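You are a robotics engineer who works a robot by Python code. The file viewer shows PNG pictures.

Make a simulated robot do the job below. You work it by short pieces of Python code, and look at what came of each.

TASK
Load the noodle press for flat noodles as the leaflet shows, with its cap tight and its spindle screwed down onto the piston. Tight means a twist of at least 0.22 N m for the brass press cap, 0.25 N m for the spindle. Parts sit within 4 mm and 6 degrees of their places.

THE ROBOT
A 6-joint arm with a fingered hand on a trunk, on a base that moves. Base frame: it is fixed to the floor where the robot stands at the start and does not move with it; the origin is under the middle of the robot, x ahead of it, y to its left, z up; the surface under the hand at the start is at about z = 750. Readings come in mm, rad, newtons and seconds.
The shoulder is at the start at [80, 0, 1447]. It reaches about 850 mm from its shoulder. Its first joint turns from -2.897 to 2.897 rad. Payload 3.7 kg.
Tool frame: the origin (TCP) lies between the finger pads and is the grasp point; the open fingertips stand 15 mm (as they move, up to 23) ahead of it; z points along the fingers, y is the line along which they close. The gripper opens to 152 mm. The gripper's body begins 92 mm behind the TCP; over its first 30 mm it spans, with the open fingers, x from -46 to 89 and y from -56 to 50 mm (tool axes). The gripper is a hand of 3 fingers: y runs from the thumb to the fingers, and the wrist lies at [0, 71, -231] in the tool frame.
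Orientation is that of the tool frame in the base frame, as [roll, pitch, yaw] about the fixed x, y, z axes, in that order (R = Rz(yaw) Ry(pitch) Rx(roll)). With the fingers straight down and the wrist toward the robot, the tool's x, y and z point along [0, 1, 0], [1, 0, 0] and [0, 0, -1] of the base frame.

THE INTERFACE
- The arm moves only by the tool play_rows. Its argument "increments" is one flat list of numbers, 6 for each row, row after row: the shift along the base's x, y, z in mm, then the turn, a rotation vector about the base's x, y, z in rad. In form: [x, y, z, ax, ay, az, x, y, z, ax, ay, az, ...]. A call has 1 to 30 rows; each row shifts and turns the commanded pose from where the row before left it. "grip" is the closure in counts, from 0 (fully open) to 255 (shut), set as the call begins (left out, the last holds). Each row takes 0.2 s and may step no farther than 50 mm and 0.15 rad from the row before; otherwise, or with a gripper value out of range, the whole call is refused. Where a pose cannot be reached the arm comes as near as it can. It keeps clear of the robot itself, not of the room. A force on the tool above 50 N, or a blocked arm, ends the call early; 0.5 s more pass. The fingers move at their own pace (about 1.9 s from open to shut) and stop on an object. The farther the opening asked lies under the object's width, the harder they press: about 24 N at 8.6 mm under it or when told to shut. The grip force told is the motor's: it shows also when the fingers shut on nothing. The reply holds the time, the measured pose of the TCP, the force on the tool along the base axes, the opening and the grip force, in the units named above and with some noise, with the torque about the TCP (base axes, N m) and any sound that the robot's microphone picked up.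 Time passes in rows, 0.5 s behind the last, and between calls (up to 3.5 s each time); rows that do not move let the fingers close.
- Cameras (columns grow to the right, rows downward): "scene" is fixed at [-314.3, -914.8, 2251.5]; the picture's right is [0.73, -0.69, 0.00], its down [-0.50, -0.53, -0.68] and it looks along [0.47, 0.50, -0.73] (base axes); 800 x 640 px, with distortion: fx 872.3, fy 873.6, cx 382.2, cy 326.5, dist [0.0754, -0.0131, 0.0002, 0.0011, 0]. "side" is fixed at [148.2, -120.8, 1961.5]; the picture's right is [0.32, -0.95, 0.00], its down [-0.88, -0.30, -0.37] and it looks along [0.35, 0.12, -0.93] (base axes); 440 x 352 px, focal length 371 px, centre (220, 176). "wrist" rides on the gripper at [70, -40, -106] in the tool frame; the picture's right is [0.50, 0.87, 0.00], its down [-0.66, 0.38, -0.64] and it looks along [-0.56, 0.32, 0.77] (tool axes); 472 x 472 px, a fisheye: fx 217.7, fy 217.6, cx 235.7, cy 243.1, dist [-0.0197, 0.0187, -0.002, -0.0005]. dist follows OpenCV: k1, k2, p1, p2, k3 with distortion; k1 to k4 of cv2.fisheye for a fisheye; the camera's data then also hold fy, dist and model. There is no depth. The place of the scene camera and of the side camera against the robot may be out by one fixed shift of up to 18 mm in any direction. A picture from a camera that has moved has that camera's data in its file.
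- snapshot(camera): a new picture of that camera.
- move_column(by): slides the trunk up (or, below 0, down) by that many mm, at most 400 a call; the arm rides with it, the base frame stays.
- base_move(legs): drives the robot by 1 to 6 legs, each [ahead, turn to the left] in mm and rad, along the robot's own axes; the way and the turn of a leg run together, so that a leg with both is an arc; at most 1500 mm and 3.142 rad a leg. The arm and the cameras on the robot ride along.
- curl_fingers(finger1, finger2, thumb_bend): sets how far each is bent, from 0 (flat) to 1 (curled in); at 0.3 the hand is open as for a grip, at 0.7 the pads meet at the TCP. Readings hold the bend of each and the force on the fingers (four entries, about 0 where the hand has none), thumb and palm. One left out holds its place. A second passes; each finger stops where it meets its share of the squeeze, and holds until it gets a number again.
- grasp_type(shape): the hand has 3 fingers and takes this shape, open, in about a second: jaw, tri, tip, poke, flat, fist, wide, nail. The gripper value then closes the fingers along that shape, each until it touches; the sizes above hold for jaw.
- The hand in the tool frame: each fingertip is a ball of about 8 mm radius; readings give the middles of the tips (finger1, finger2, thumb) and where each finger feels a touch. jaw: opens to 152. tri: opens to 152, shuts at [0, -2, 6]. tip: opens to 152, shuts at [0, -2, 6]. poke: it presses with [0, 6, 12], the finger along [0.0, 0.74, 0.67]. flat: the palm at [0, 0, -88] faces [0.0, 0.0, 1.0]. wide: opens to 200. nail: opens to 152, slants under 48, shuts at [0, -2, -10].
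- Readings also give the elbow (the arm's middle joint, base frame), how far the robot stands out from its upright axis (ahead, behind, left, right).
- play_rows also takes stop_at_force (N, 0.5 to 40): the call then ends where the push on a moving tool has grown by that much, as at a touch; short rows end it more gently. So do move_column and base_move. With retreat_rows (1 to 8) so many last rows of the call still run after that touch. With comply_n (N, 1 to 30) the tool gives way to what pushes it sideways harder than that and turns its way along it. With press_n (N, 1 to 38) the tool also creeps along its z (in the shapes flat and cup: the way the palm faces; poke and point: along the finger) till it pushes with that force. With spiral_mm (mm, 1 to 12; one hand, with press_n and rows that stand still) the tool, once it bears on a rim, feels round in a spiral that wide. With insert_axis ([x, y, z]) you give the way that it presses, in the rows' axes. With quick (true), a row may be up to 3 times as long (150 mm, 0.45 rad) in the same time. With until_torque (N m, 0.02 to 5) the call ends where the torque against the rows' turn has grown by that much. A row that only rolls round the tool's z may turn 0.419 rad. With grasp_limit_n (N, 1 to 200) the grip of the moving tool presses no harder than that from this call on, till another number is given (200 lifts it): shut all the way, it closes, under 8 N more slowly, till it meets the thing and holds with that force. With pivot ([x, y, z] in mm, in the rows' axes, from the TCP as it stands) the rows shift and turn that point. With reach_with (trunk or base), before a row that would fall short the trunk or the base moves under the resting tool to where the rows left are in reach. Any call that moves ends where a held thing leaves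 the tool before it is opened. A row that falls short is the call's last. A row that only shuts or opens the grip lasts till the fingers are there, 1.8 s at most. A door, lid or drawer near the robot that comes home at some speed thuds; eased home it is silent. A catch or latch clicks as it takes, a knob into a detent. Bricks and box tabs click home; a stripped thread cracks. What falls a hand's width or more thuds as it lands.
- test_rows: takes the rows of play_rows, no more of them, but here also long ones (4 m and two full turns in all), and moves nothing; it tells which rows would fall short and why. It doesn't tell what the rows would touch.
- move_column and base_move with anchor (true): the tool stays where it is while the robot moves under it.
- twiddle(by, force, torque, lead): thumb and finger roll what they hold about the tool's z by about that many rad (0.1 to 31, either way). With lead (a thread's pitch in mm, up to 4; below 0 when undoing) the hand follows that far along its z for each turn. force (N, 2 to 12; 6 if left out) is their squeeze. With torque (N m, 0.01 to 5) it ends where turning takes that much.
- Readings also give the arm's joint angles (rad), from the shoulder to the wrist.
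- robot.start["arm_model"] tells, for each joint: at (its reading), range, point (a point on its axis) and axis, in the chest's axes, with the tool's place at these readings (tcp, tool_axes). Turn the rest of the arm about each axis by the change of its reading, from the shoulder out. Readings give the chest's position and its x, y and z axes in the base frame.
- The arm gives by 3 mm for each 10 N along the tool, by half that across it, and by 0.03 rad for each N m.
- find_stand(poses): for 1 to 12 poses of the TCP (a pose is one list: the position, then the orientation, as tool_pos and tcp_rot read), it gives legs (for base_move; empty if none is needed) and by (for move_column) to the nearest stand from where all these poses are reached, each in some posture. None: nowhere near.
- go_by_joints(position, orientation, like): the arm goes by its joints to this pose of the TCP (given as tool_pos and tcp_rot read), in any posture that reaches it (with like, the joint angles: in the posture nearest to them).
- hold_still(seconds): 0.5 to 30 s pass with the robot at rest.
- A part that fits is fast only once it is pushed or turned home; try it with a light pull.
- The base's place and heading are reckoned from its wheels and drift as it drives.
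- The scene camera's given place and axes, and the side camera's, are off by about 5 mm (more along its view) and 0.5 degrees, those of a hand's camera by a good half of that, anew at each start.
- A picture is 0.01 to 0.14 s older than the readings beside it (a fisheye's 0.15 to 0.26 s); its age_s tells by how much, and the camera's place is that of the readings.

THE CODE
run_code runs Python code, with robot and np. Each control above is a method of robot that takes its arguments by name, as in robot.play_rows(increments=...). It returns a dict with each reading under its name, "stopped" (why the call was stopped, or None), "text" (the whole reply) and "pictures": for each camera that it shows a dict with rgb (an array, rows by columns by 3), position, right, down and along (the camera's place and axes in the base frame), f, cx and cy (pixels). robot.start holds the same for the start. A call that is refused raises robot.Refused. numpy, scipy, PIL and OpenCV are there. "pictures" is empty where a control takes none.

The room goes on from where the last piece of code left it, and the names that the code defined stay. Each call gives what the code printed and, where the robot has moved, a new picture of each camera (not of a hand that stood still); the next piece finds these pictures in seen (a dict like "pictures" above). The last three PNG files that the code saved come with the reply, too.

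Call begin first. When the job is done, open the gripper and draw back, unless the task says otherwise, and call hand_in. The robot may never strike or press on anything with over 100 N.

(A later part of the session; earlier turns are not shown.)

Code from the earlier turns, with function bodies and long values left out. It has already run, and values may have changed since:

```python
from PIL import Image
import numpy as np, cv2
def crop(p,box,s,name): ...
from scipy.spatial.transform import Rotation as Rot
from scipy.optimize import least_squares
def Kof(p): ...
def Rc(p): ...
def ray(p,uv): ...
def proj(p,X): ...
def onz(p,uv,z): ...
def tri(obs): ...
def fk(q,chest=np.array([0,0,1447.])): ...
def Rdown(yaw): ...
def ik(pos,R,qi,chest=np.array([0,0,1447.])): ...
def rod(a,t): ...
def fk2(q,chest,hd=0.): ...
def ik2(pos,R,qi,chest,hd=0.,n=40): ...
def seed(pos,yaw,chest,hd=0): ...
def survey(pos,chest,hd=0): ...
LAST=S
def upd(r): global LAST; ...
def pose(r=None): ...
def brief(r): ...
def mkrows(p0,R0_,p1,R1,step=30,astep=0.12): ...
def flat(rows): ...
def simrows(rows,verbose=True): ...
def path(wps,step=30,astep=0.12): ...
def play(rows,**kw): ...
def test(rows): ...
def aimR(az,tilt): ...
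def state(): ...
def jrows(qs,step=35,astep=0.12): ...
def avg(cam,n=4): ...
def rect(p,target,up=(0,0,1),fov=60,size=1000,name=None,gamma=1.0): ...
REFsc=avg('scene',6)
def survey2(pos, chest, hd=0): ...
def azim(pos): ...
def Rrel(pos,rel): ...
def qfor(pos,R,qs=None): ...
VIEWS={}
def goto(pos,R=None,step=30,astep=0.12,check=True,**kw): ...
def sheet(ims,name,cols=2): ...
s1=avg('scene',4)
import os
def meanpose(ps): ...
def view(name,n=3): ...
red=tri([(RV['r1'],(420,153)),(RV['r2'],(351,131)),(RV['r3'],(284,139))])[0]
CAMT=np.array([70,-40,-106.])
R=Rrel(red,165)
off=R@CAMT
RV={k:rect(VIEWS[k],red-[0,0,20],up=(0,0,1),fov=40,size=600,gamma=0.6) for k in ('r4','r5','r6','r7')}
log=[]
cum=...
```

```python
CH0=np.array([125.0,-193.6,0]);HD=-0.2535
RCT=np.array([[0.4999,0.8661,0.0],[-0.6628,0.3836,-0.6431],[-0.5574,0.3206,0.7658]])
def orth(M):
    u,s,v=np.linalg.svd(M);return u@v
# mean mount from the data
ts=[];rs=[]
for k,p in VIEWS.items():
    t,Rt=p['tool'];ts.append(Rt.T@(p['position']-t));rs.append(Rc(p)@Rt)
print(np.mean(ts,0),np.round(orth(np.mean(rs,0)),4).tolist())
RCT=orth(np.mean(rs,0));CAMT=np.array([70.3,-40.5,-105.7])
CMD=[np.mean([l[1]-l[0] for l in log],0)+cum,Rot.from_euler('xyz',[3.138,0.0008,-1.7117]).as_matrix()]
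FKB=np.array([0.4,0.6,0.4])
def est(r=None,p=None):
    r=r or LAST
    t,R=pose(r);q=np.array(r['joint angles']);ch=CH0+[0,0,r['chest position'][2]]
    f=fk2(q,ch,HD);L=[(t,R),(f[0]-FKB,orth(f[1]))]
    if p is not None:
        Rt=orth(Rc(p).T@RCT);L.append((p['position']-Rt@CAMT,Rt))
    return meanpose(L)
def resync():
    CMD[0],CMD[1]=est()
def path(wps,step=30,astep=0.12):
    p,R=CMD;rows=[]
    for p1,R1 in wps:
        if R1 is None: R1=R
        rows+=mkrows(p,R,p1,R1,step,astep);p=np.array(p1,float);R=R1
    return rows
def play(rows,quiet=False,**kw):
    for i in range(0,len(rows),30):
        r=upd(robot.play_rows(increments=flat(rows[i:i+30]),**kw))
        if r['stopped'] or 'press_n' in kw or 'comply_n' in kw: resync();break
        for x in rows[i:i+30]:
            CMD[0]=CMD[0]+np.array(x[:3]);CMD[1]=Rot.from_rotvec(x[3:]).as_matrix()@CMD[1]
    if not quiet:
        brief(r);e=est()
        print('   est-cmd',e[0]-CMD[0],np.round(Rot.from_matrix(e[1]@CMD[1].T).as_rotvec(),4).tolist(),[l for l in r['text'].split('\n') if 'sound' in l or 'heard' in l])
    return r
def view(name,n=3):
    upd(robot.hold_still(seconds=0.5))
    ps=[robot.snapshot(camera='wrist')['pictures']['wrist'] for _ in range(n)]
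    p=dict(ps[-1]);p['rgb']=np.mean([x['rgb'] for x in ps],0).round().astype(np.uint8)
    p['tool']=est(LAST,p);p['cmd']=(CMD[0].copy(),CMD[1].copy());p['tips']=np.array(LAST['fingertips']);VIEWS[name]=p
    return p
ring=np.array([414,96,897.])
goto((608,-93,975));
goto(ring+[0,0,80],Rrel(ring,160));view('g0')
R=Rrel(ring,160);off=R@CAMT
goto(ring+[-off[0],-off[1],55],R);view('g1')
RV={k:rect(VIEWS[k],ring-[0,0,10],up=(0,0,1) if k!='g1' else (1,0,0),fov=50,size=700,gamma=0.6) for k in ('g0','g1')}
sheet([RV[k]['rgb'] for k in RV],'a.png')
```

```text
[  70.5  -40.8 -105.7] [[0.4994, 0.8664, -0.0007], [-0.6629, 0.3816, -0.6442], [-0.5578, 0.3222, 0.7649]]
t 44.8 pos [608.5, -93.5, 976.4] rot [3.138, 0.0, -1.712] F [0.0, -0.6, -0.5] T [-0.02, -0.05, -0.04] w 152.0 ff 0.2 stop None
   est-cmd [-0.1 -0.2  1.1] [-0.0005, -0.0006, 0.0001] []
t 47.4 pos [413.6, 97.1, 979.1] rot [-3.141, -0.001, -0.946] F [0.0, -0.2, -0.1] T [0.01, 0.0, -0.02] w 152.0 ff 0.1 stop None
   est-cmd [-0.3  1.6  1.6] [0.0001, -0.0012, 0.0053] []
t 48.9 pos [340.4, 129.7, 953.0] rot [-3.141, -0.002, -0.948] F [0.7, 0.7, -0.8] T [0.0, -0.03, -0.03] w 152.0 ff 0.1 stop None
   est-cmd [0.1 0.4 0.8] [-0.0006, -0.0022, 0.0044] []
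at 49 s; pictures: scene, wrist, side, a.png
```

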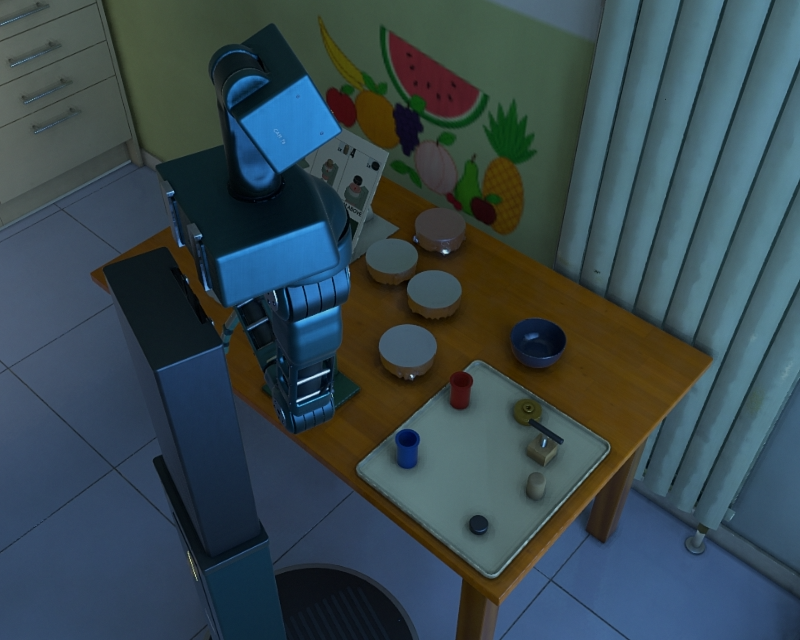

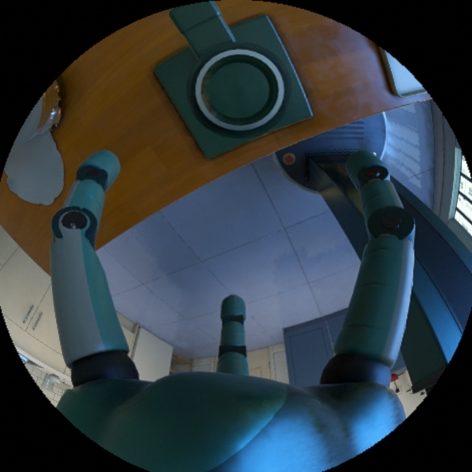

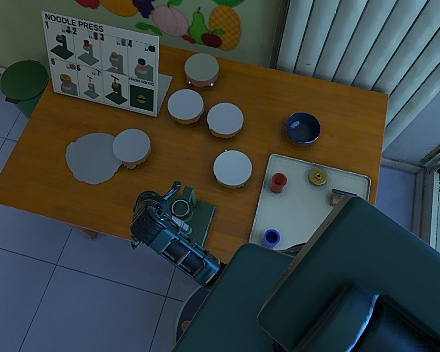

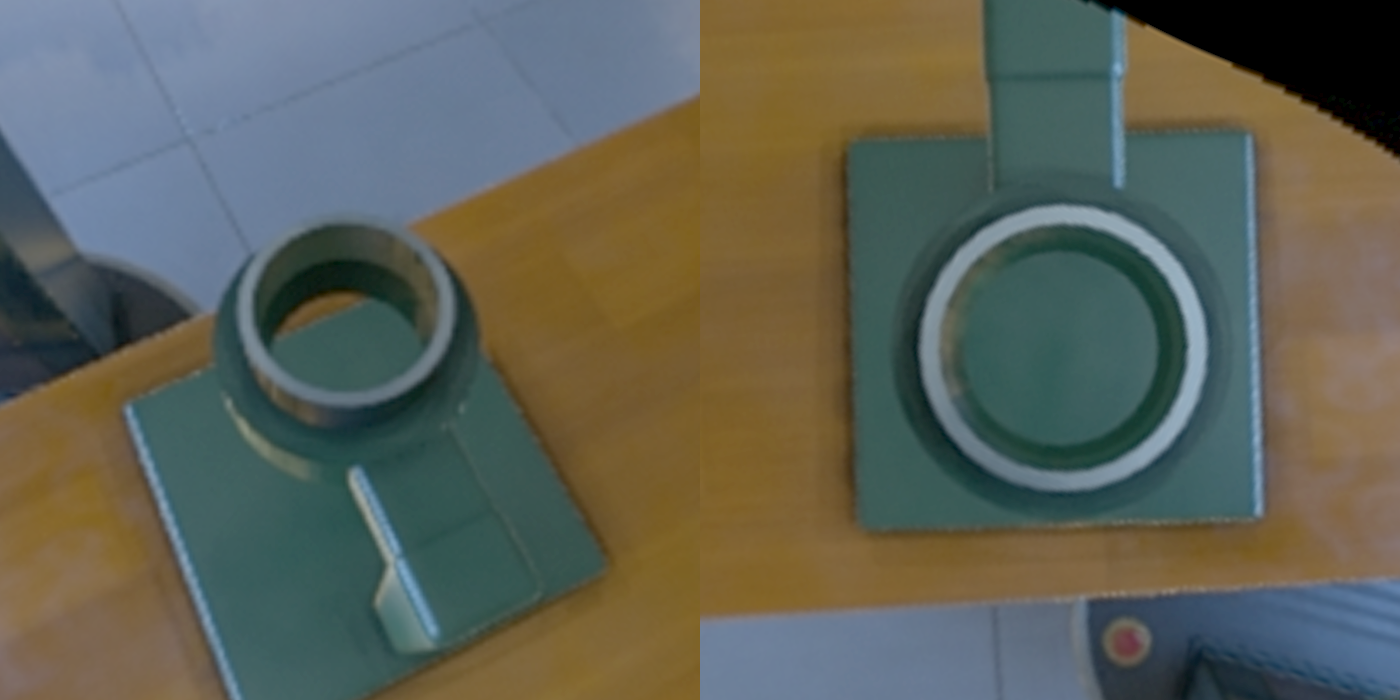

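```python
X=tri([(RV['g0'],(346,313)),(RV['g1'],(364,347))]);print(X)
ring=X[0]
print(np.linalg.norm(onz(RV['g1'],(219,347),ring[2])-onz(RV['g1'],(508,347),ring[2])),np.linalg.norm(onz(RV['g1'],(240,347),ring[2])-onz(RV['g1'],(487,347),ring[2])))
for uv in [(147,141),(553,131),(565,516),(160,530)]: print(onz(RV['g1'],uv,760))
```

```text
(array([414.9,  93.8, 915. ]), [array([-2.5, -0.1]), array([-3. , -1.4])])
55.16273155357293 47.1460009559951
[497.  176.9 760. ]
[500.9  15.6 760. ]
[348.   10.8 760. ]
[342.3 171.8 760. ]
at 49 s; pictures: none, as the robot has not moved
```

```python
goto(CMD[0]+[0,0,15],quiet=True)
goto(ring+[0,0,40],Rrel(ring,168));view('g2')
goto(ring+[0,0,40],Rrel(ring,135));view('g3')
goto(ring+[0,0,40],Rrel(ring,100));view('g4')
goto(ring+[0,0,85],Rrel(ring,135));view('g5')
RV={k:rect(VIEWS[k],ring-[0,0,10],fov=45,size=600,gamma=0.6) for k in ('g2','g3','g4','g5')}
sheet([RV[k]['rgb'] for k in RV],'a.png')
```

```text
t 51.1 pos [414.8, 95.6, 957.0] rot [3.139, 0.003, -0.816] F [-0.4, -0.3, 0.4] T [0.05, 0.03, 0.02] w 152.0 ff 0.1 stop None
   est-cmd [0.3 1.7 1.6] [0.0008, 0.0049, 0.0019] []
t 53.0 pos [415.4, 93.7, 955.6] rot [3.141, 0.005, -1.394] F [0.5, 0.4, -0.9] T [-0.03, 0.0, -0.02] w 152.0 ff 0.0 stop None
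   est-cmd [0.4 0.4 0.2] [0.0039, 0.0012, -0.0013] []
t 55.1 pos [415.8, 93.8, 955.7] rot [3.141, -0.004, -2.007] F [1.1, 0.0, -0.2] T [-0.02, 0.02, 0.0] w 152.0 ff 0.1 stop None
   est-cmd [0.6 0.3 0.3] [-0.0033, 0.0017, -0.0035] []
t 57.1 pos [415.6, 95.1, 1000.3] rot [3.139, 0.0, -1.385] F [-0.2, 0.2, -0.6] T [-0.01, 0.05, 0.02] w 152.0 ff 0.1 stop None
   est-cmd [0.1 1.4 0.2] [-0.0004, 0.0023, 0.0085] []
at 58 s; pictures: scene, wrist, side, a.png
```

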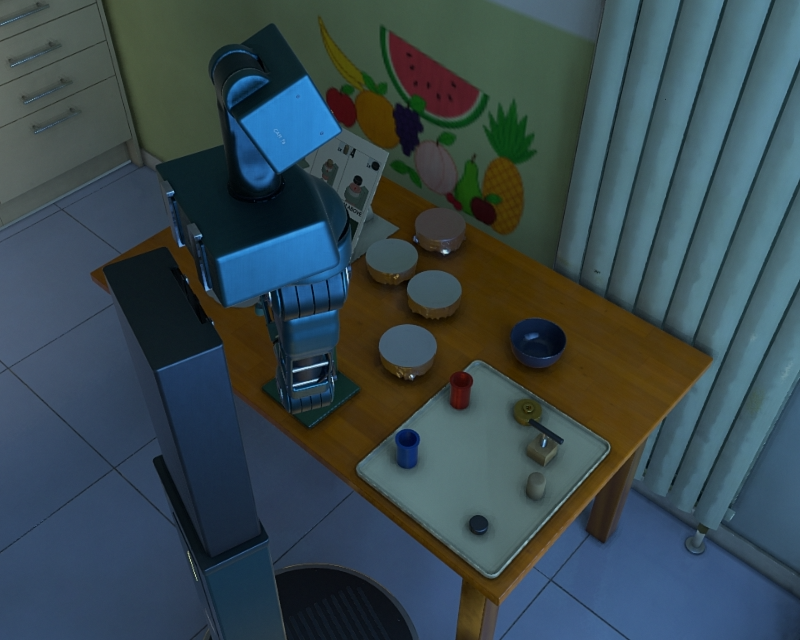

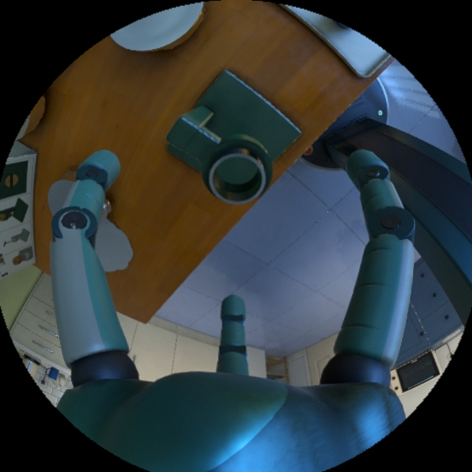

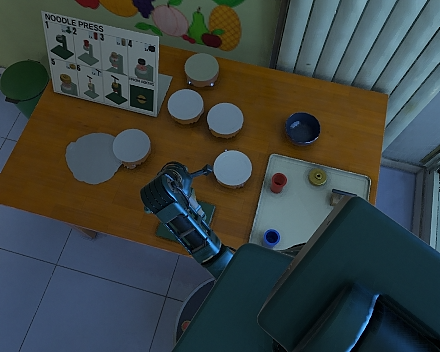

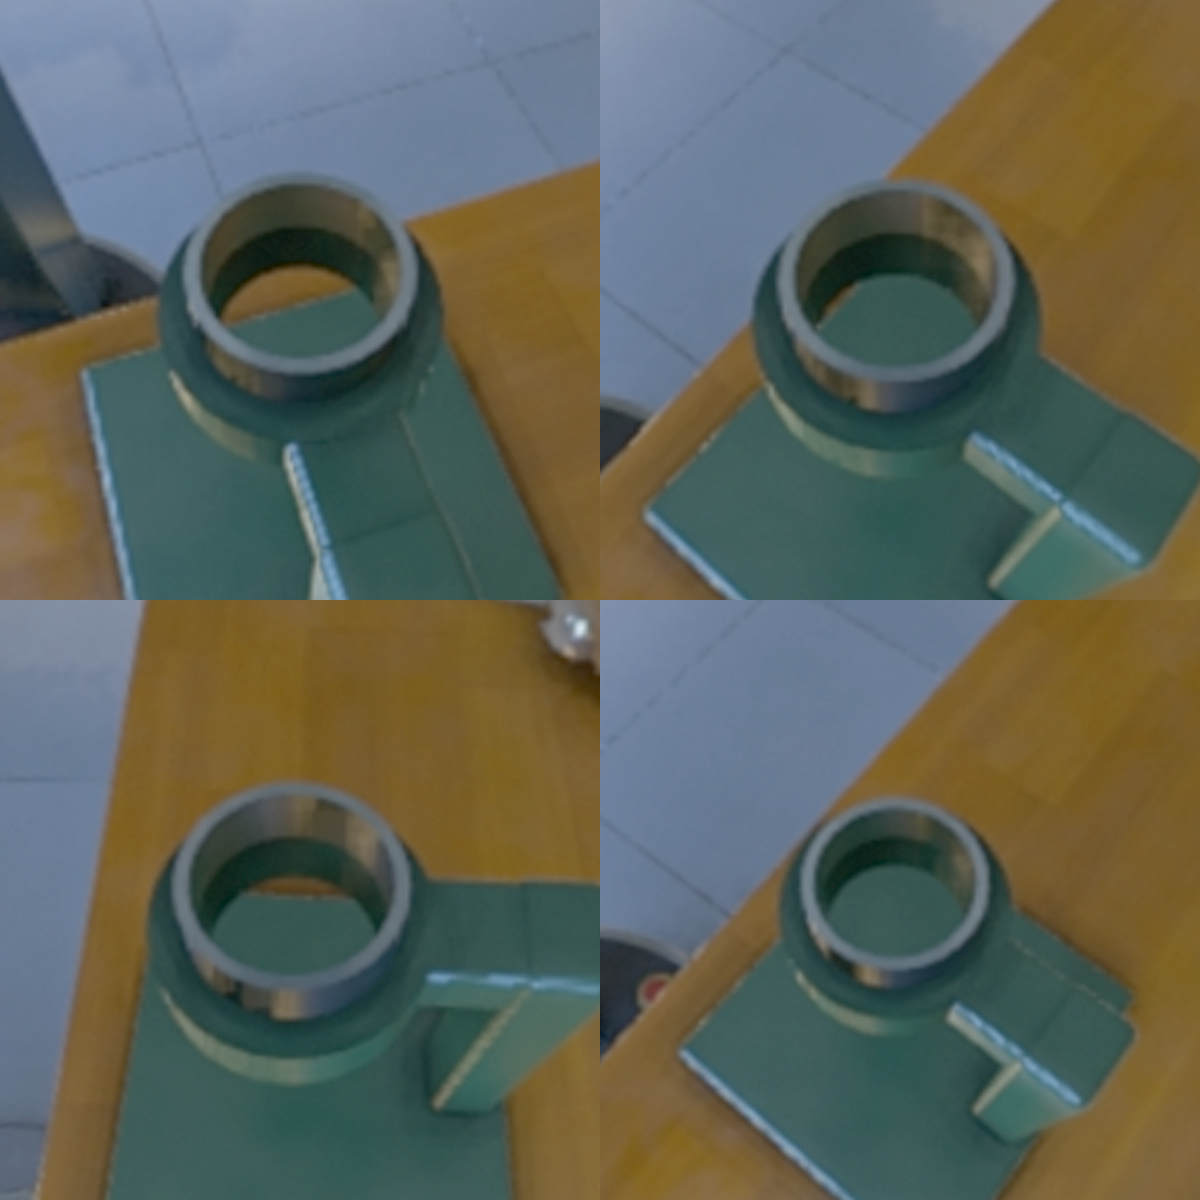

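```python
from scipy.ndimage import map_coordinates,gaussian_filter
HE=np.zeros(6)
def camof(v,he=None,dv=None):
    he=HE if he is None else he
    t,R=v['tool']
    if dv is not None: t=t+dv[:3];R=Rot.from_rotvec(dv[3:]).as_matrix()@R
    M=RCT@Rot.from_rotvec(he[3:]).as_matrix().T@R.T
    p=dict(v);p['position']=t+R@(CAMT+he[:3]);p['right'],p['down'],p['along']=M;return p
def circ(c,r,a,Rm=None):
    P=np.stack([r*np.cos(a),r*np.sin(a),0*a],1)
    if Rm is not None: P=P@Rm.T
    return np.array(c)+P
def findedge(p,c,r,a,win=3,Rm=None,minG=3,pol=0):
    uv=proj(p,circ(c,r,a,Rm));tg=proj(p,circ(c,r,a+1e-3,Rm))-uv;tg/=np.linalg.norm(tg,axis=1)[:,None]
    n=np.stack([tg[:,1],-tg[:,0]],1);o=proj(p,circ(c,r+0.1,a,Rm))-uv;n*=np.sign((n*o).sum(1))[:,None]
    s=np.arange(-win-0.5,win+0.51,0.125);Q=uv[:,None]+s[None,:,None]*n[:,None]
    im=p['rgb'].astype(float)
    pr=np.stack([map_coordinates(gaussian_filter(im[...,k],0.5),[Q[...,1],Q[...,0]],order=3) for k in range(3)],-1)
    d=pr[:,8:]-pr[:,:-8];g=np.linalg.norm(d,axis=-1)
    if pol: g=g*(pol*d.sum(-1)>0)
    s2=s[4:-4];i=(g*np.exp(-0.5*(s2/(1.2*win))**2)).argmax(1);G=g[np.arange(len(a)),i]
    ok=(i>0)&(i<len(s2)-1)&(G>minG)
    return a[ok],(uv+s2[i][:,None]*n)[ok],n[ok],G[ok]
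def arc(p,c,mid,half,n=40):
    d=p['position']-np.array(c);a0=np.arctan2(d[1],d[0])
    return a0+np.radians(mid)+np.radians(np.linspace(-half,half,n))
def overlay(p,circs,target,fov=40,size=600,up=(0,0,1),gamma=0.6,pts=None):
    v=rect(p,target,up=up,fov=fov,size=size,gamma=gamma);im=v['rgb'].copy()
    for cc in circs:
        c,r=cc[:2];Rm=cc[2] if len(cc)>2 else None
        for u in proj(v,circ(c,r,np.linspace(0,2*np.pi,60,endpoint=False),Rm)): cv2.circle(im,tuple(np.round(u).astype(int).tolist()),1,(255,255,0),-1)
    return im
keys=['g0','g1','g2','g3','g4','g5','r1','r2','r3','r4','r5','r6','r7']
# x: he6, ring xyz ro ri, red xyz ro ri zb rb
x=np.r_[np.zeros(6),ring,27.6,23.6,635,-160,826,27,20.5,753,23,np.zeros(6*len(keys))]
def circs_of(k,x):
    if k[0]=='g': return [(x[6:9],x[9],0,178,-1),(x[6:9],x[10],0,178,1)]
    L=[(x[11:14],x[14],180,178 if k=='r7' else 95,0)]
    if k=='r7': L.append((x[11:14],x[15],0,178,0))
    else: L.append((np.r_[x[11:13],x[16]],x[17],0,60,0))
    return L
for it,win in enumerate([5,3,2,1.5,1.5]):
    OB=[]
    for j,k in enumerate(keys):
        p=camof(VIEWS[k],x[:6],x[18+6*j:24+6*j])
        for ci,(c,r,mid,half,pol) in enumerate(circs_of(k,x)):
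            OB.append((j,k,ci)+findedge(p,c,r,arc(p,c,mid,half),win if k[0]=='r' else min(win,2.5),pol=pol if (k[0]=='g' and ci==1) else 0))
    def f(x):
        res=[x[:3]/2.5,x[3:6]/0.006]
        cams=[camof(VIEWS[k],x[:6],x[18+6*j:24+6*j]) for j,k in enumerate(keys)]
        for j,k in enumerate(keys):
            s=0.5 if k[0]=='g' else 0.8
            res+= [x[18+6*j:21+6*j]/s,x[21+6*j:24+6*j]/0.0018]
        for j,k,ci,a,uv,n,G in OB:
            c,r=circs_of(k,x)[ci][:2]
            e=((proj(cams[j],circ(c,r,a))-uv)*n).sum(1)/0.6
            res.append(np.sign(e)*np.sqrt(np.log1p(4*e**2)/4))
        return np.concatenate(res)
    sol=least_squares(f,x,x_scale='jac',max_nfev=8);x=sol.x
    print(np.round(x[:18],3).tolist(),sol.cost)
cov=np.linalg.inv(sol.jac.T@sol.jac);print('sd',np.round(np.sqrt(np.diag(cov))[:18],3).tolist())
print(x[18:].reshape(-1,6)*[1,1,1,1000,1000,1000])
XBA=x.copy()
sheet([overlay(camof(VIEWS[k],x[:6],x[18+6*keys.index(k):24+6*keys.index(k)]),[c[:2] for c in circs_of(k,x)],(ring if k[0]=='g' else red)-[0,0,15],fov=38,size=450) for k in ['g0','g2','g4','r1','r5','r7']],'a.png',3)
```

```text
[-1.393, 1.358, 0.05, -0.002, -0.002, 0.002, 412.812, 94.515, 918.832, 26.467, 23.091, 632.007, -159.407, 827.578, 25.631, 21.845, 752.5, 22.412] 138.67575640073989
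[-1.796, 3.268, 0.011, -0.003, -0.001, 0.0, 410.883, 93.657, 922.505, 25.821, 22.542, 629.833, -159.226, 829.815, 25.379, 22.25, 756.216, 22.393] 71.03641273320973
[-1.824, 3.525, 0.005, -0.003, -0.001, -0.0, 410.675, 93.602, 922.866, 25.782, 22.509, 629.592, -159.175, 829.987, 25.354, 22.346, 756.579, 22.435] 42.804435212883746
[-1.776, 3.528, 0.004, -0.003, -0.001, -0.0, 410.655, 93.589, 922.893, 25.783, 22.514, 629.547, -159.167, 830.009, 25.361, 22.357, 756.619, 22.428] 34.825493899323675
[-1.743, 3.545, 0.005, -0.003, -0.001, -0.0, 410.637, 93.579, 922.904, 25.783, 22.516, 629.53, -159.155, 830.038, 25.349, 22.376, 756.686, 22.436] 35.691662868250305
sd [0.627, 0.606, 2.497, 0.002, 0.003, 0.004, 0.465, 0.455, 2.653, 0.159, 0.139, 0.544, 0.55, 2.7, 0.187, 0.224, 2.902, 0.252]
[[ 0.1  0.   0.   0.   0.   0. ]
 [ 0.   0.3  0.   0.1 -0.1  0.3]
 [-0.1 -0.2 -0.  -0.1  0.1  0. ]
 [-0.3  0.2  0.1  0.1  0.2 -0. ]
 [ 0.2  0.1 -0.3 -0.1 -0.2 -0. ]
 [ 0.1 -0.4  0.1 -0.4 -0.   0. ]
 [-0.4  0.3  0.3  0.  -0.4  0.2]
 [ 0.3 -0.5  0.1 -0.4 -0.2 -0.2]
 [-0.3 -0.5  0.  -0.1  0.4 -0.1]
 [ 0.1  1.2 -0.2  0.5 -0.4 -0. ]
 [ 0.3 -0.2 -0.5  0.3  0.   0. ]
 [ 0.3  0.6  0.3  0.1  0.  -0. ]
 [-0.4 -1.  -0.  -0.2  0.1 -0.2]]
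at 58 s; pictures: a.png
```

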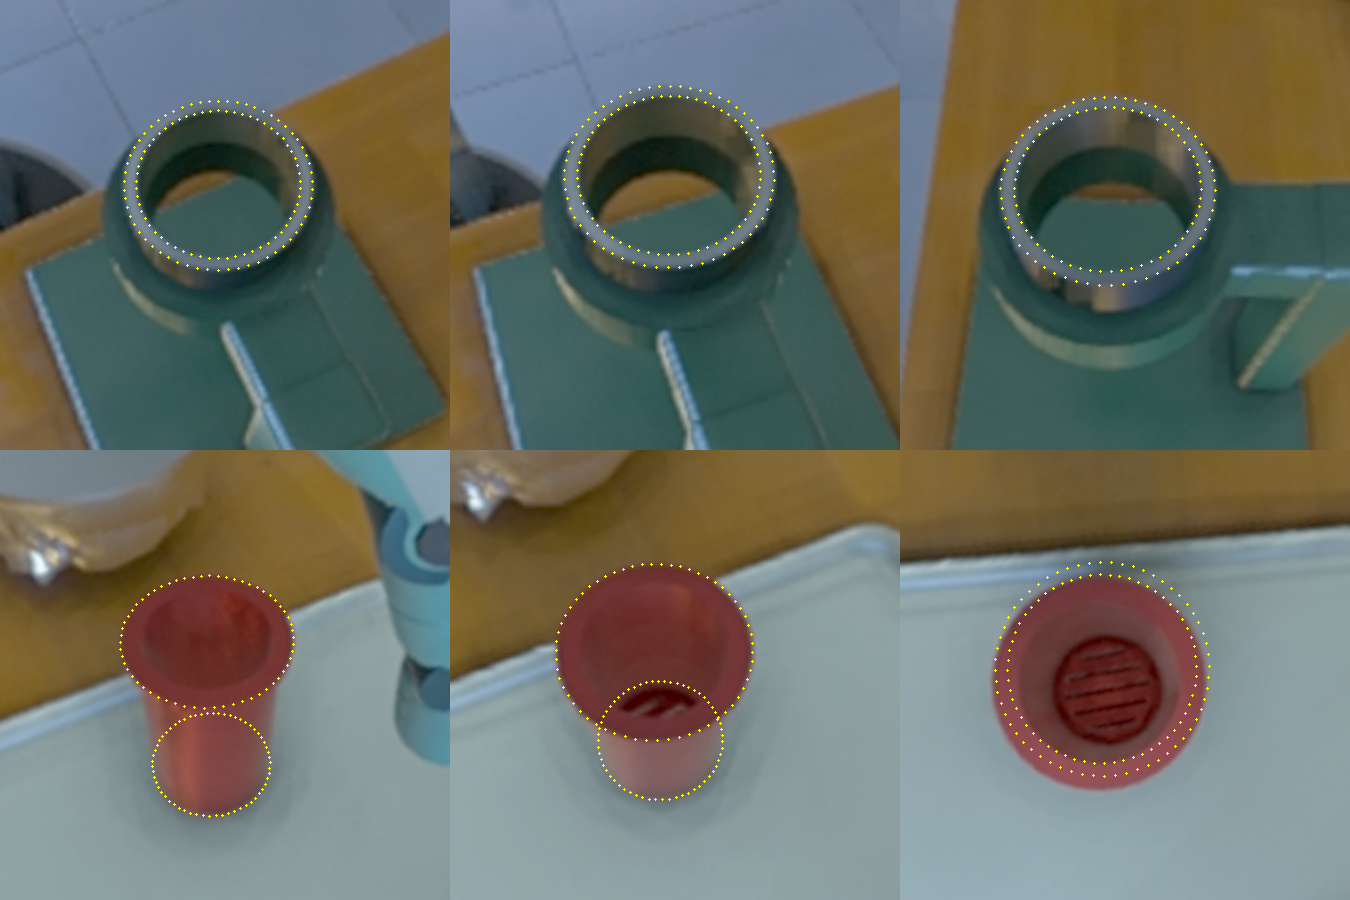

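```python
def redmask_pts(v):
    im=v['rgb'].astype(float);m=((im[...,0]-im[...,1])>25)&((im[...,0]-im[...,2])>15)&(im[...,1]-im[...,2]<12)
    n,lab,st,ce=cv2.connectedComponentsWithStats(m.astype(np.uint8));i=1+st[1:,4].argmax()
    c=max(cv2.findContours((lab==i).astype(np.uint8),cv2.RETR_EXTERNAL,cv2.CHAIN_APPROX_NONE)[0],key=len)[:,0].astype(float)
    return c
def fitcirc2(P):
    A=np.c_[2*P[:,:2],np.ones(len(P))];s=np.linalg.lstsq(A,(P[:,:2]**2).sum(1),rcond=None)[0]
    return s[:2],np.sqrt(s[2]+s[0]**2+s[1]**2)
j7=keys.index('r7')
p=camof(VIEWS['r7'],x[:6]);c7,r7=fitcirc2(onz(p,redmask_pts(VIEWS['r7']),x[13]));print(c7,r7,x[11:15])
x[18+6*j7:20+6*j7]=x[11:13]-c7;x[21+6*j7:24+6*j7]=0;x[15]=19.3
def runBA(x,wins):
  for it,win in enumerate(wins):
    OB=[]
    for j,k in enumerate(keys):
        p=camof(VIEWS[k],x[:6],x[18+6*j:24+6*j])
        for ci,(c,r,mid,half,pol) in enumerate(circs_of(k,x)):
            OB.append((j,k,ci)+findedge(p,c,r,arc(p,c,mid,half),win,pol=pol if (k[0]=='g' and ci==1) else 0))
    def f(x):
        res=[x[:3]/2.5,x[3:6]/0.006]
        cams=[camof(VIEWS[k],x[:6],x[18+6*j:24+6*j]) for j,k in enumerate(keys)]
        for j,k in enumerate(keys):
            s=0.5 if k[0]=='g' else 0.8
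            res+= [x[18+6*j:21+6*j]/s,x[21+6*j:24+6*j]/0.0018]
        for j,k,ci,a,uv,n,G in OB:
            c,r=circs_of(k,x)[ci][:2]
            e=((proj(cams[j],circ(c,r,a))-uv)*n).sum(1)/0.6
            res.append(np.sign(e)*np.sqrt(np.log1p(e**2)))
        return np.concatenate(res)
    sol=least_squares(f,x,x_scale='jac',max_nfev=10);x=sol.x
    print(np.round(x[:18],3).tolist(),sol.cost)
  return x
x=runBA(x,[2,1.5,1.5])
print(x[18:].reshape(-1,6)*[1,1,1,1000,1000,1000])
sheet([overlay(camof(VIEWS[k],x[:6],x[18+6*keys.index(k):24+6*keys.index(k)]),[c[:2] for c in circs_of(k,x)],(ring if k[0]=='g' else red)-[0,0,15],fov=38,size=450,up=(0,0,1) if k not in('g1','r7') else (1,0,0)) for k in ['g1','g3','g5','r4','r6','r7']],'a.png',3)
```

```text
[ 629.2 -161.6] 24.83880559475598 [ 629.5 -159.2  830.    25.3]
[-2.374, 3.551, 0.067, -0.002, -0.001, -0.001, 410.56, 93.998, 923.22, 25.721, 22.456, 629.243, -160.117, 831.768, 25.051, 18.939, 759.18, 22.129] 42.55613320393826
[-2.342, 3.489, 0.069, -0.003, -0.002, -0.001, 410.57, 93.998, 923.206, 25.73, 22.46, 629.253, -160.126, 831.803, 25.045, 18.909, 759.119, 22.089] 32.62573201646839
[-2.343, 3.493, 0.066, -0.003, -0.002, -0.001, 410.567, 94.004, 923.194, 25.728, 22.465, 629.26, -160.129, 831.794, 25.047, 18.903, 759.106, 22.088] 33.31373419003568
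[[ 0.2  0.   0.   0.  -0.   0. ]
 [ 0.3  0.2  0.1  0.1 -0.2  0.3]
 [ 0.  -0.2 -0.1  0.   0.1  0. ]
 [-0.4  0.2  0.1  0.1  0.3 -0. ]
 [-0.1  0.2 -0.2 -0.1 -0.  -0. ]
 [ 0.  -0.5  0.1 -0.5  0.1  0. ]
 [-0.3  0.2  0.3 -0.1 -0.5  0.1]
 [ 0.6 -0.6  0.2 -0.4 -0.4 -0.3]
 [ 0.2 -0.6  0.2  0.   0.1 -0.2]
 [ 0.   0.8 -0.3  0.4 -0.4 -0. ]
 [-0.1 -0.5 -0.6  0.2  0.1  0. ]
 [-0.4 -0.   0.2 -0.2  0.2  0. ]
 [-0.1  0.8 -0.   0.2  0.   0.1]]
at 58 s; pictures: a.png
```

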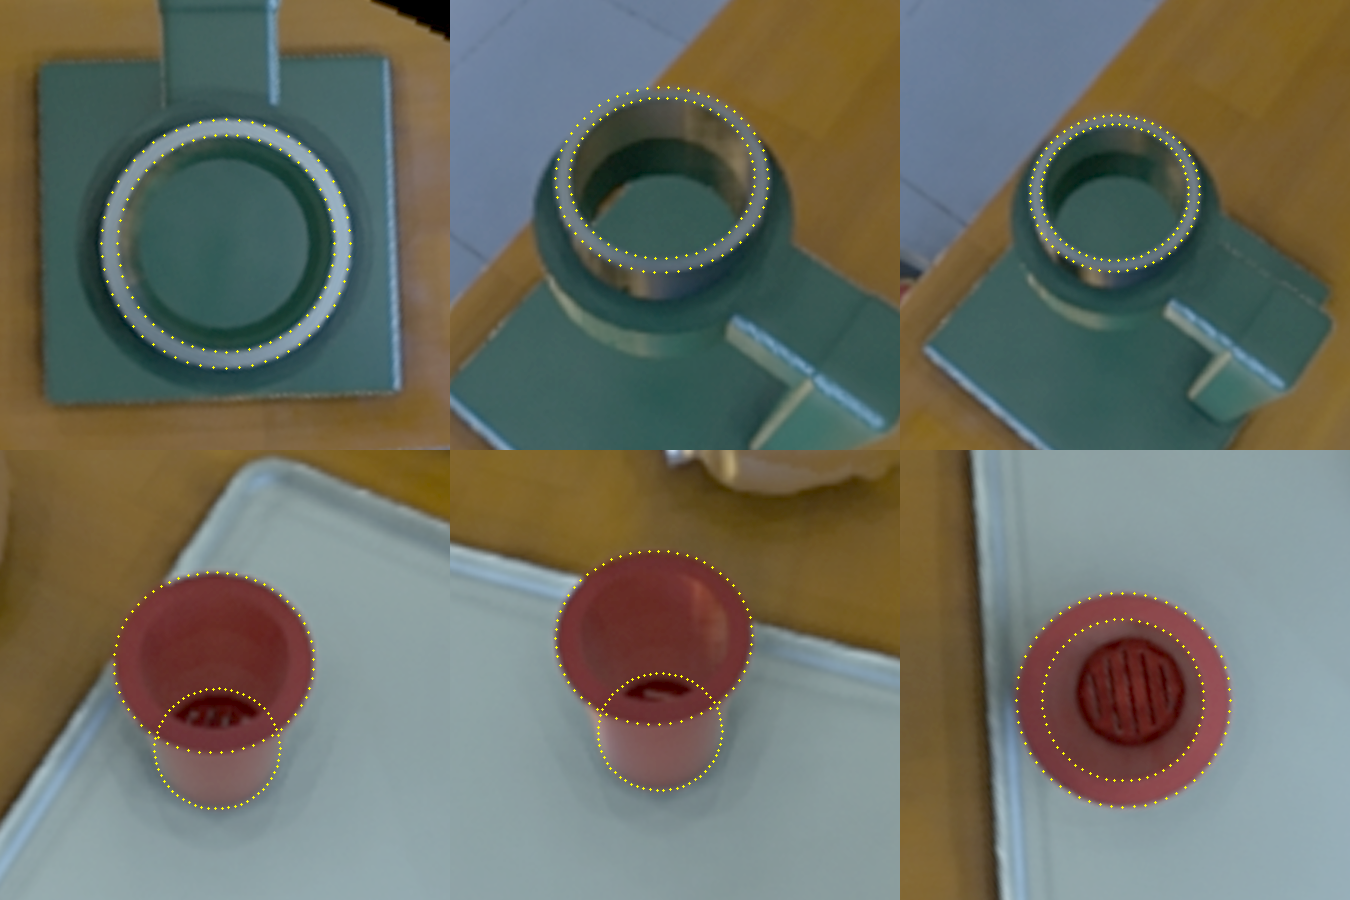

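```python
HE=x[:6].copy();RING=x[6:9].copy();RED=x[11:14].copy()
def grip(g,n=1,**kw): return play([[0]*6]*n,grip=int(g),**kw)
def g_of(w): return int(round(255*(1-w/152)))
def tipoverlay(v,name):
    p=camof(v);t,R=v['tool'];s=3
    im=cv2.resize(v['rgb'],None,fx=s,fy=s,interpolation=cv2.INTER_CUBIC);im=(255*(im/255.)**0.7).astype(np.uint8)
    for tp in v['tips']:
        c=t+R@tp;d=c-p['position'];d/=np.linalg.norm(d);e1=np.cross(d,[0,0,1]);e1/=np.linalg.norm(e1)
        for u in proj(p,circ(c,8,np.linspace(0,6.28,30),np.c_[e1,np.cross(d,e1),d])): cv2.circle(im,tuple(np.round((u+0.5)*s-0.5).astype(int).tolist()),1,(255,255,0),-1)
    Image.fromarray(im[300:1200,100:1316]).save(name)
tipoverlay(VIEWS['g5'],'a.png')
spot=np.array([545,-290,0.])
goto((545,-120,1000),Rrel((545,-120,0),135),quiet=True)
goto(spot+[0,0,880],Rrel(spot,135))
r=grip(g_of(56),3);print(r['fingertips'],r['bend'])
v=view('h56');tipoverlay(v,'b.png')
s1=avg('scene',3);u=proj(s1,CMD[0]+[0,0,50]);crop(s1,(int(u[0]-60),int(u[1]-60),int(u[0]+60),int(u[1]+60)),7,'c.png')
```

```text
t 61.9 pos [546.5, -290.9, 880.7] rot [-3.139, -0.001, -2.57] F [-0.4, 0.3, -0.1] T [0.01, 0.01, 0.04] w 152.0 ff 0.1 stop None
   est-cmd [ 1.7 -0.2  0.4] [-0.0017, 0.0004, 0.0069] []
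t 64.4 pos [546.8, -290.5, 880.4] rot [3.14, -0.001, -2.573] F [1.2, 0.4, 0.1] T [0.0, 0.01, 0.01] w 55.9 ff 0.1 stop None
   est-cmd [ 2.1 -0.   0.2] [0.0011, 0.0015, 0.0051] []
[[31.0, 17.6, 5.9], [-30.8, 18.4, 6.0], [-0.7, -36.3, 6.1]] [0.56, 0.56, 0.55]
at 65 s; pictures: scene, wrist, side, a.png, b.png, c.png
```

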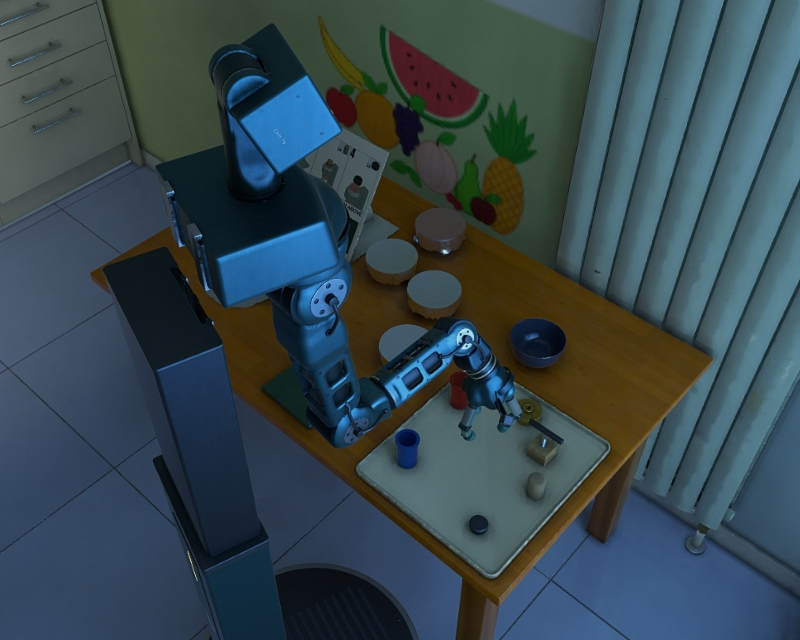

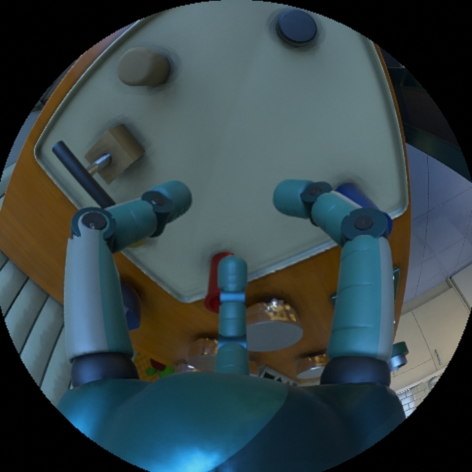

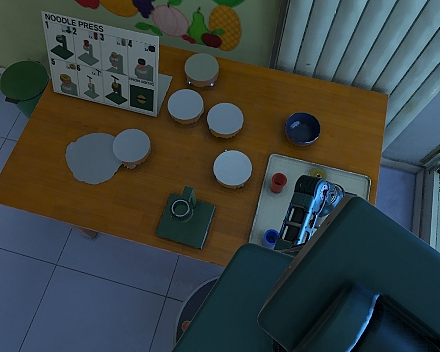

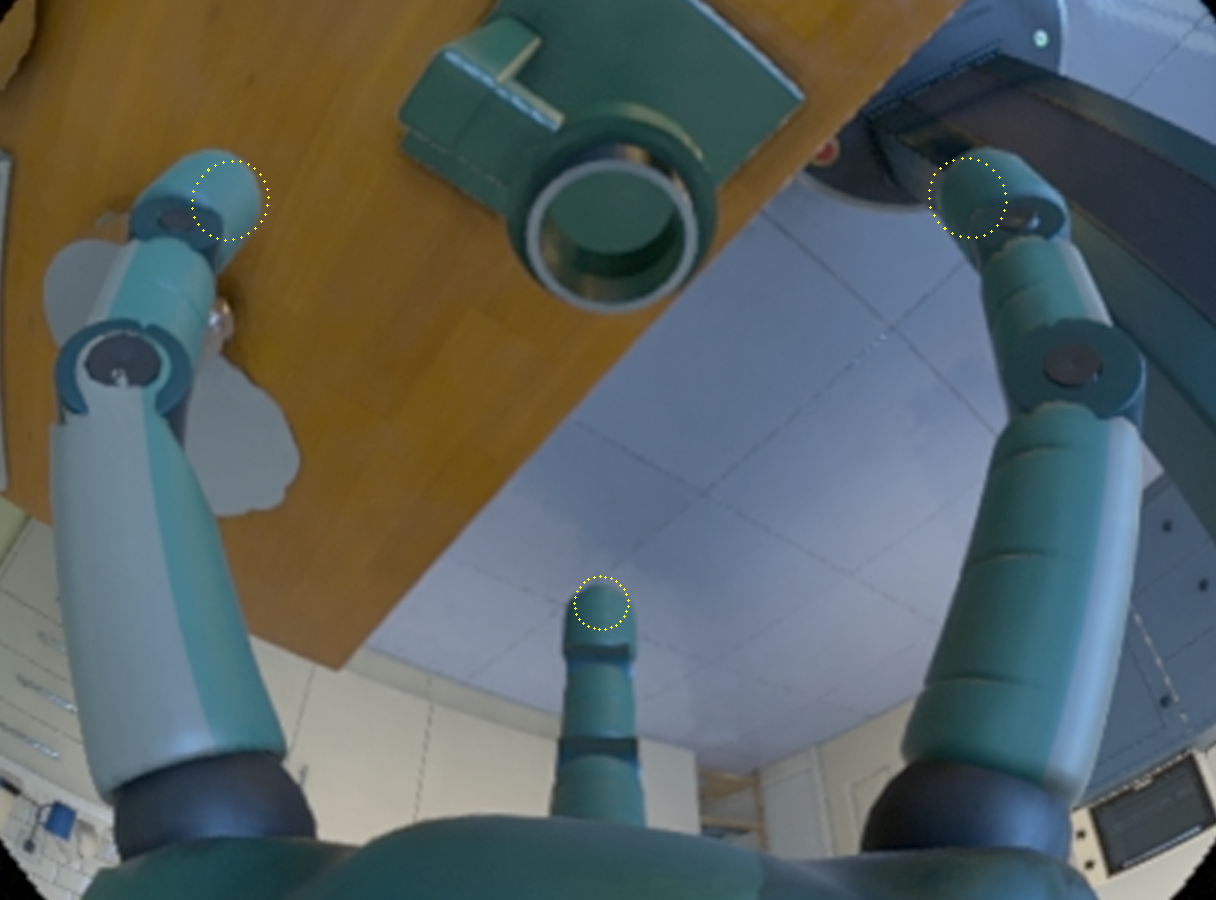

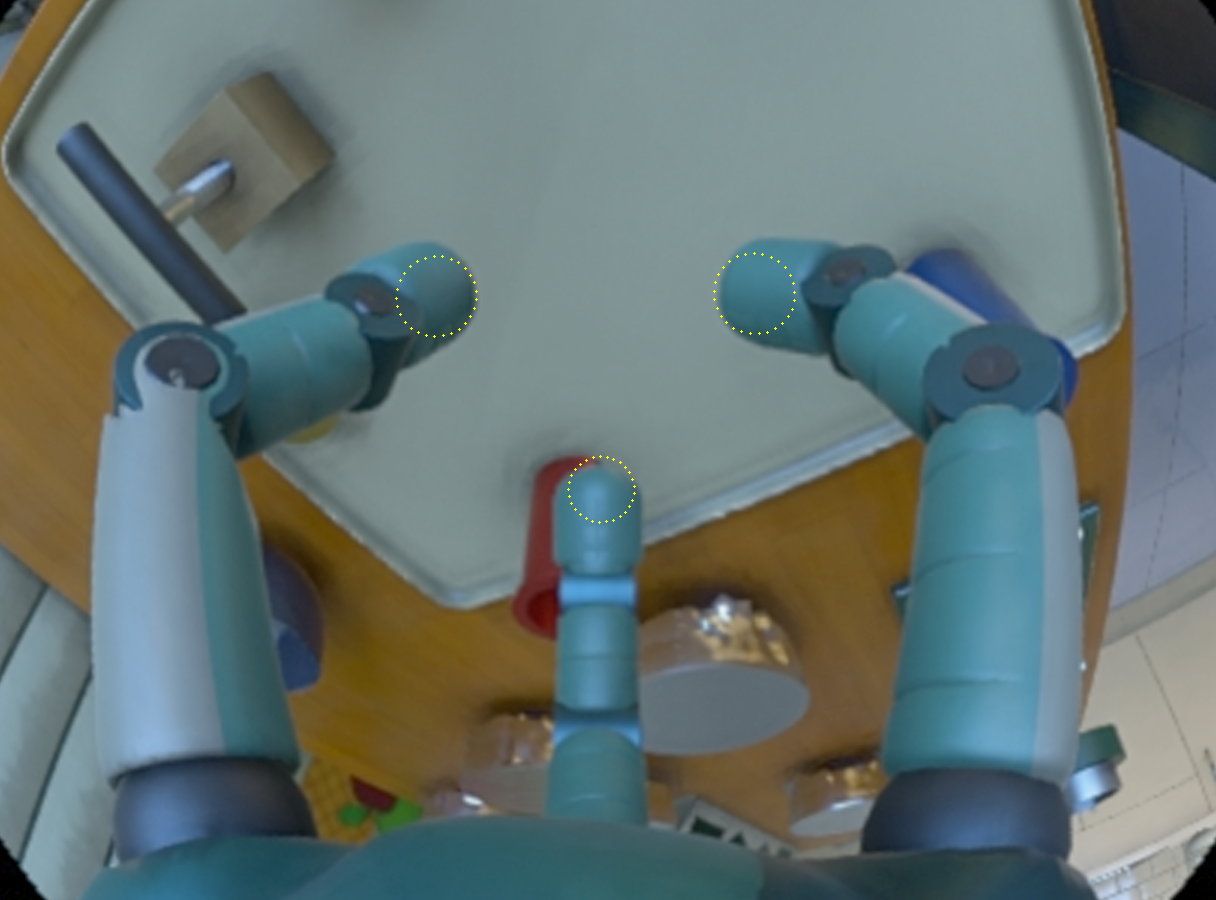

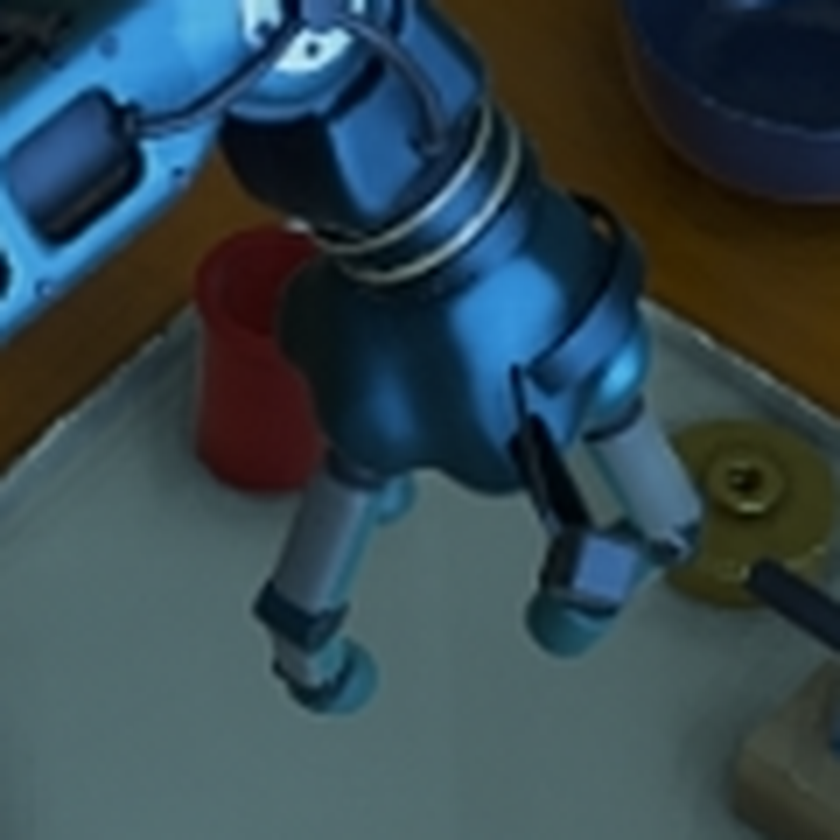

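```python
def column(by):
    r=upd(robot.move_column(by=by));CMD[0]=CMD[0]+[0,0,by];brief(r);print('   chest',r['chest position'],'est-cmd',est()[0]-CMD[0]);return r
column(-60)
goto(spot+[0,0,790]);view('t0')
def touch(dz,f=2,step=1.5,**kw):
    n=int(np.ceil(abs(dz)/step));return play([[0,0,dz/n,0,0,0]]*n,stop_at_force=f,**kw)
r=touch(-30,2,1.0);print(r['text']);print(est()[0])
```

```text
t 66.2 pos [549.0, -289.0, 821.8] rot [3.14, -0.001, -2.573] F [0.0, 0.3, -0.1] T [-0.03, 0.03, 0.03] w 55.6 ff 0.0 stop None
   chest [124.4, -194.4, 1387.4] est-cmd [3.2 0.9 1.8]
t 66.9 pos [548.8, -290.8, 792.4] rot [3.14, -0.001, -2.573] F [-0.9, 0.3, 0.5] T [0.02, 0.02, 0.01] w 55.6 ff 0.2 stop None
   est-cmd [ 3.9 -0.4  2.5] [0.0016, 0.001, 0.0049] []
t 72.6 pos [546.7, -291.2, 770.4] rot [3.14, -0.001, -2.573] F [-0.1, 0.5, 0.6] T [0.01, 0.04, 0.04] w 56.1 ff 0.0 stop stopped in row 23: the force on the tool changed by as much as was asked; the commanded pose now lies on the row's line, as far along as the tool got
   est-cmd [0. 0. 0.] [0.0, 0.0, 0.0] []
t: 72.6
tool_pos: [546.7, -291.2, 770.4]
tcp_rot: [3.14, -0.001, -2.573]
ft_force: [-0.1, 0.5, 0.6]
ft_torque: [0.01, 0.04, 0.04]
width: 56.1
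finger_force: 0.0
shape: jaw
bend: [0.55, 0.55, 0.55]
finger forces: [0.3, 0.1, 0.1, 0.0, 0.1, 0.0]
fingertips: [[31.0, 17.6, 5.9], [-30.8, 18.4, 6.0], [-0.7, -36.3, 6.1]]
touch: [[32.5, 16.6, 15.9], -, -]
joint angles: [-0.199, 0.037, 0.0, 1.492, -0.606, -1.152, -2.051]
elbow: [249.0, -218.0, 1048.1]
joints allow a turn about the tool's z of: [1.92, -0.698]
trunk travel left (down, up): [-747.0, 93.0]
robot x, y, heading: [119.5, -191.9, -0.254]
stands out: [496.0, 268.0, 304.0, 304.0]
chest position: [124.4, -194.4, 1387.4]
chest axes: [[0.9679, -0.2515, 0.0], [0.2515, 0.9679, 0.0], [0.0, 0.0, 1.0]]
stopped in row 23: the force on the tool changed by as much as was asked; the commanded pose now lies on the row's line, as far along as the tool got
[ 546.9 -290.7  770.5]
at 73 s; pictures: scene, wrist, side
```

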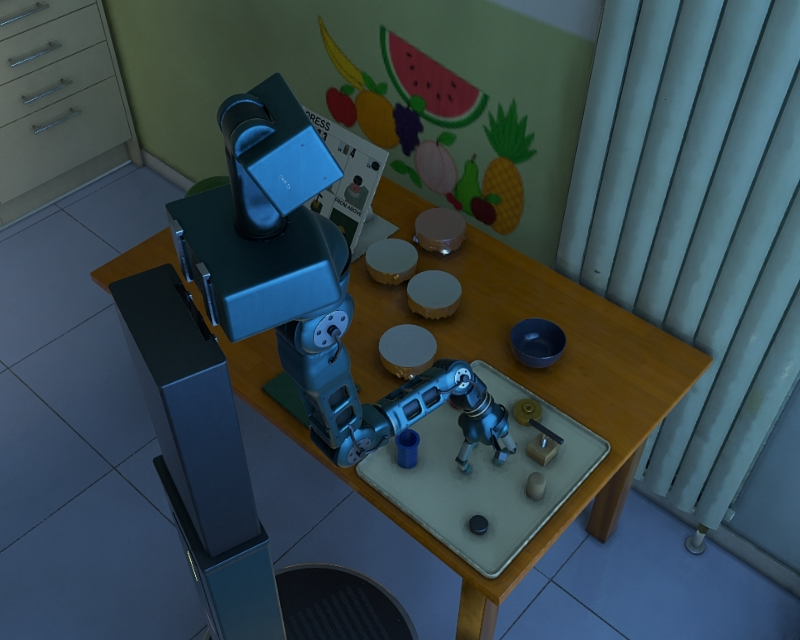

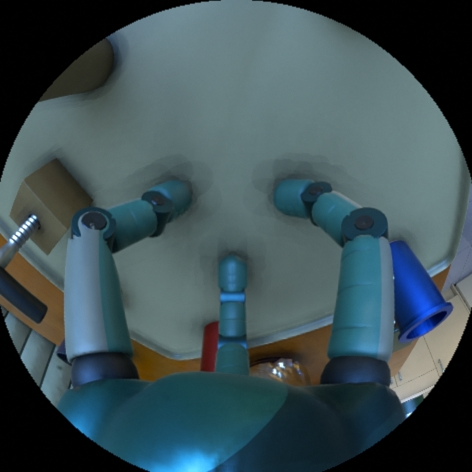

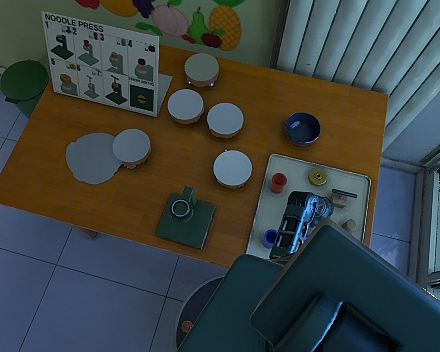

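```python
HE[2]=3.0;RING[2]-=2.93;RED[2]-=2.93;TRAY=754.6
def settle(pos,R=None,n=2,tol=0.6):
    for _ in range(n):
        p=robot.snapshot(camera='wrist')['pictures']['wrist'];e=est(LAST,p)
        d=np.array(pos)-e[0];rv=np.zeros(3) if R is None else Rot.from_matrix(R@e[1].T).as_rotvec()
        if np.linalg.norm(d)<tol and np.linalg.norm(rv[:2])<0.003: break
        play([list(np.r_[d*0.9,rv*0.9]),[0]*6],quiet=True)
    p=robot.snapshot(camera='wrist')['pictures']['wrist'];e=est(LAST,p)
    print('settled',e[0]-pos,None if R is None else np.round(Rot.from_matrix(e[1]@R.T).as_rotvec(),4).tolist())
def fitone(p,model,x0,wins=(4,2,1.5),prior=None):
    # model(x)-> list of (c,r,mid,half,pol[,Rm])
    x=np.array(x0,float)
    for win in wins:
        OB=[]
        for pi,pp in enumerate(p):
          for ci,m in enumerate(model(x)):
            Rm=m[5] if len(m)>5 else None
            OB.append((pp,ci)+findedge(pp,m[0],m[1],arc(pp,m[0],m[2],m[3]),win,Rm,pol=m[4]))
        def f(x):
            M=model(x);res=[] if prior is None else [(x-np.array(x0))/np.array(prior)]
            for pp,ci,a,uv,n,G in OB:
                m=M[ci];Rm=m[5] if len(m)>5 else None
                e=((proj(pp,circ(m[0],m[1],a,Rm))-uv)*n).sum(1)/0.5
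                res.append(np.sign(e)*np.sqrt(np.log1p(e**2)))
            return np.concatenate(res)
        s=least_squares(f,x);x=s.x
    return x,np.sqrt(np.mean(s.fun**2)),len(s.fun)
goto(spot+[0,0,875],quiet=True)
Rg=Rrel(RED,135)
goto(RED+[0,0,45],Rg,grip=g_of(76));settle(RED+[0,0,45],Rg)
v=view('r8');p=camof(v)
mred=lambda x:[(np.r_[x[:2],RED[2]],25.05,180,95,0),(np.r_[x[:2],756.2],22.1,0,60,0)]
xr=fitone([p],mred,RED[:2]);print(xr,RED)
Image.fromarray(overlay(p,[m[:2] for m in mred(xr[0])],RED-[0,0,20],fov=45,size=700)).save('a.png')
```

```text
t 75.4 pos [629.0, -160.3, 871.8] rot [-3.14, -0.005, -2.232] F [0.9, -0.6, -0.4] T [-0.02, -0.01, 0.0] w 75.1 ff 0.0 stop None
   est-cmd [-0.8  0.2 -1.8] [-0.0047, 0.0013, -0.0018] []
settled [ 1.  -0.3  0.3] [0.0034, -0.0068, 0.0048]
(array([ 629.5, -160.2]), np.float64(0.2494946101536215), 80) [ 629.3 -160.1  828.9]
at 77 s; pictures: scene, wrist, side, a.png
```

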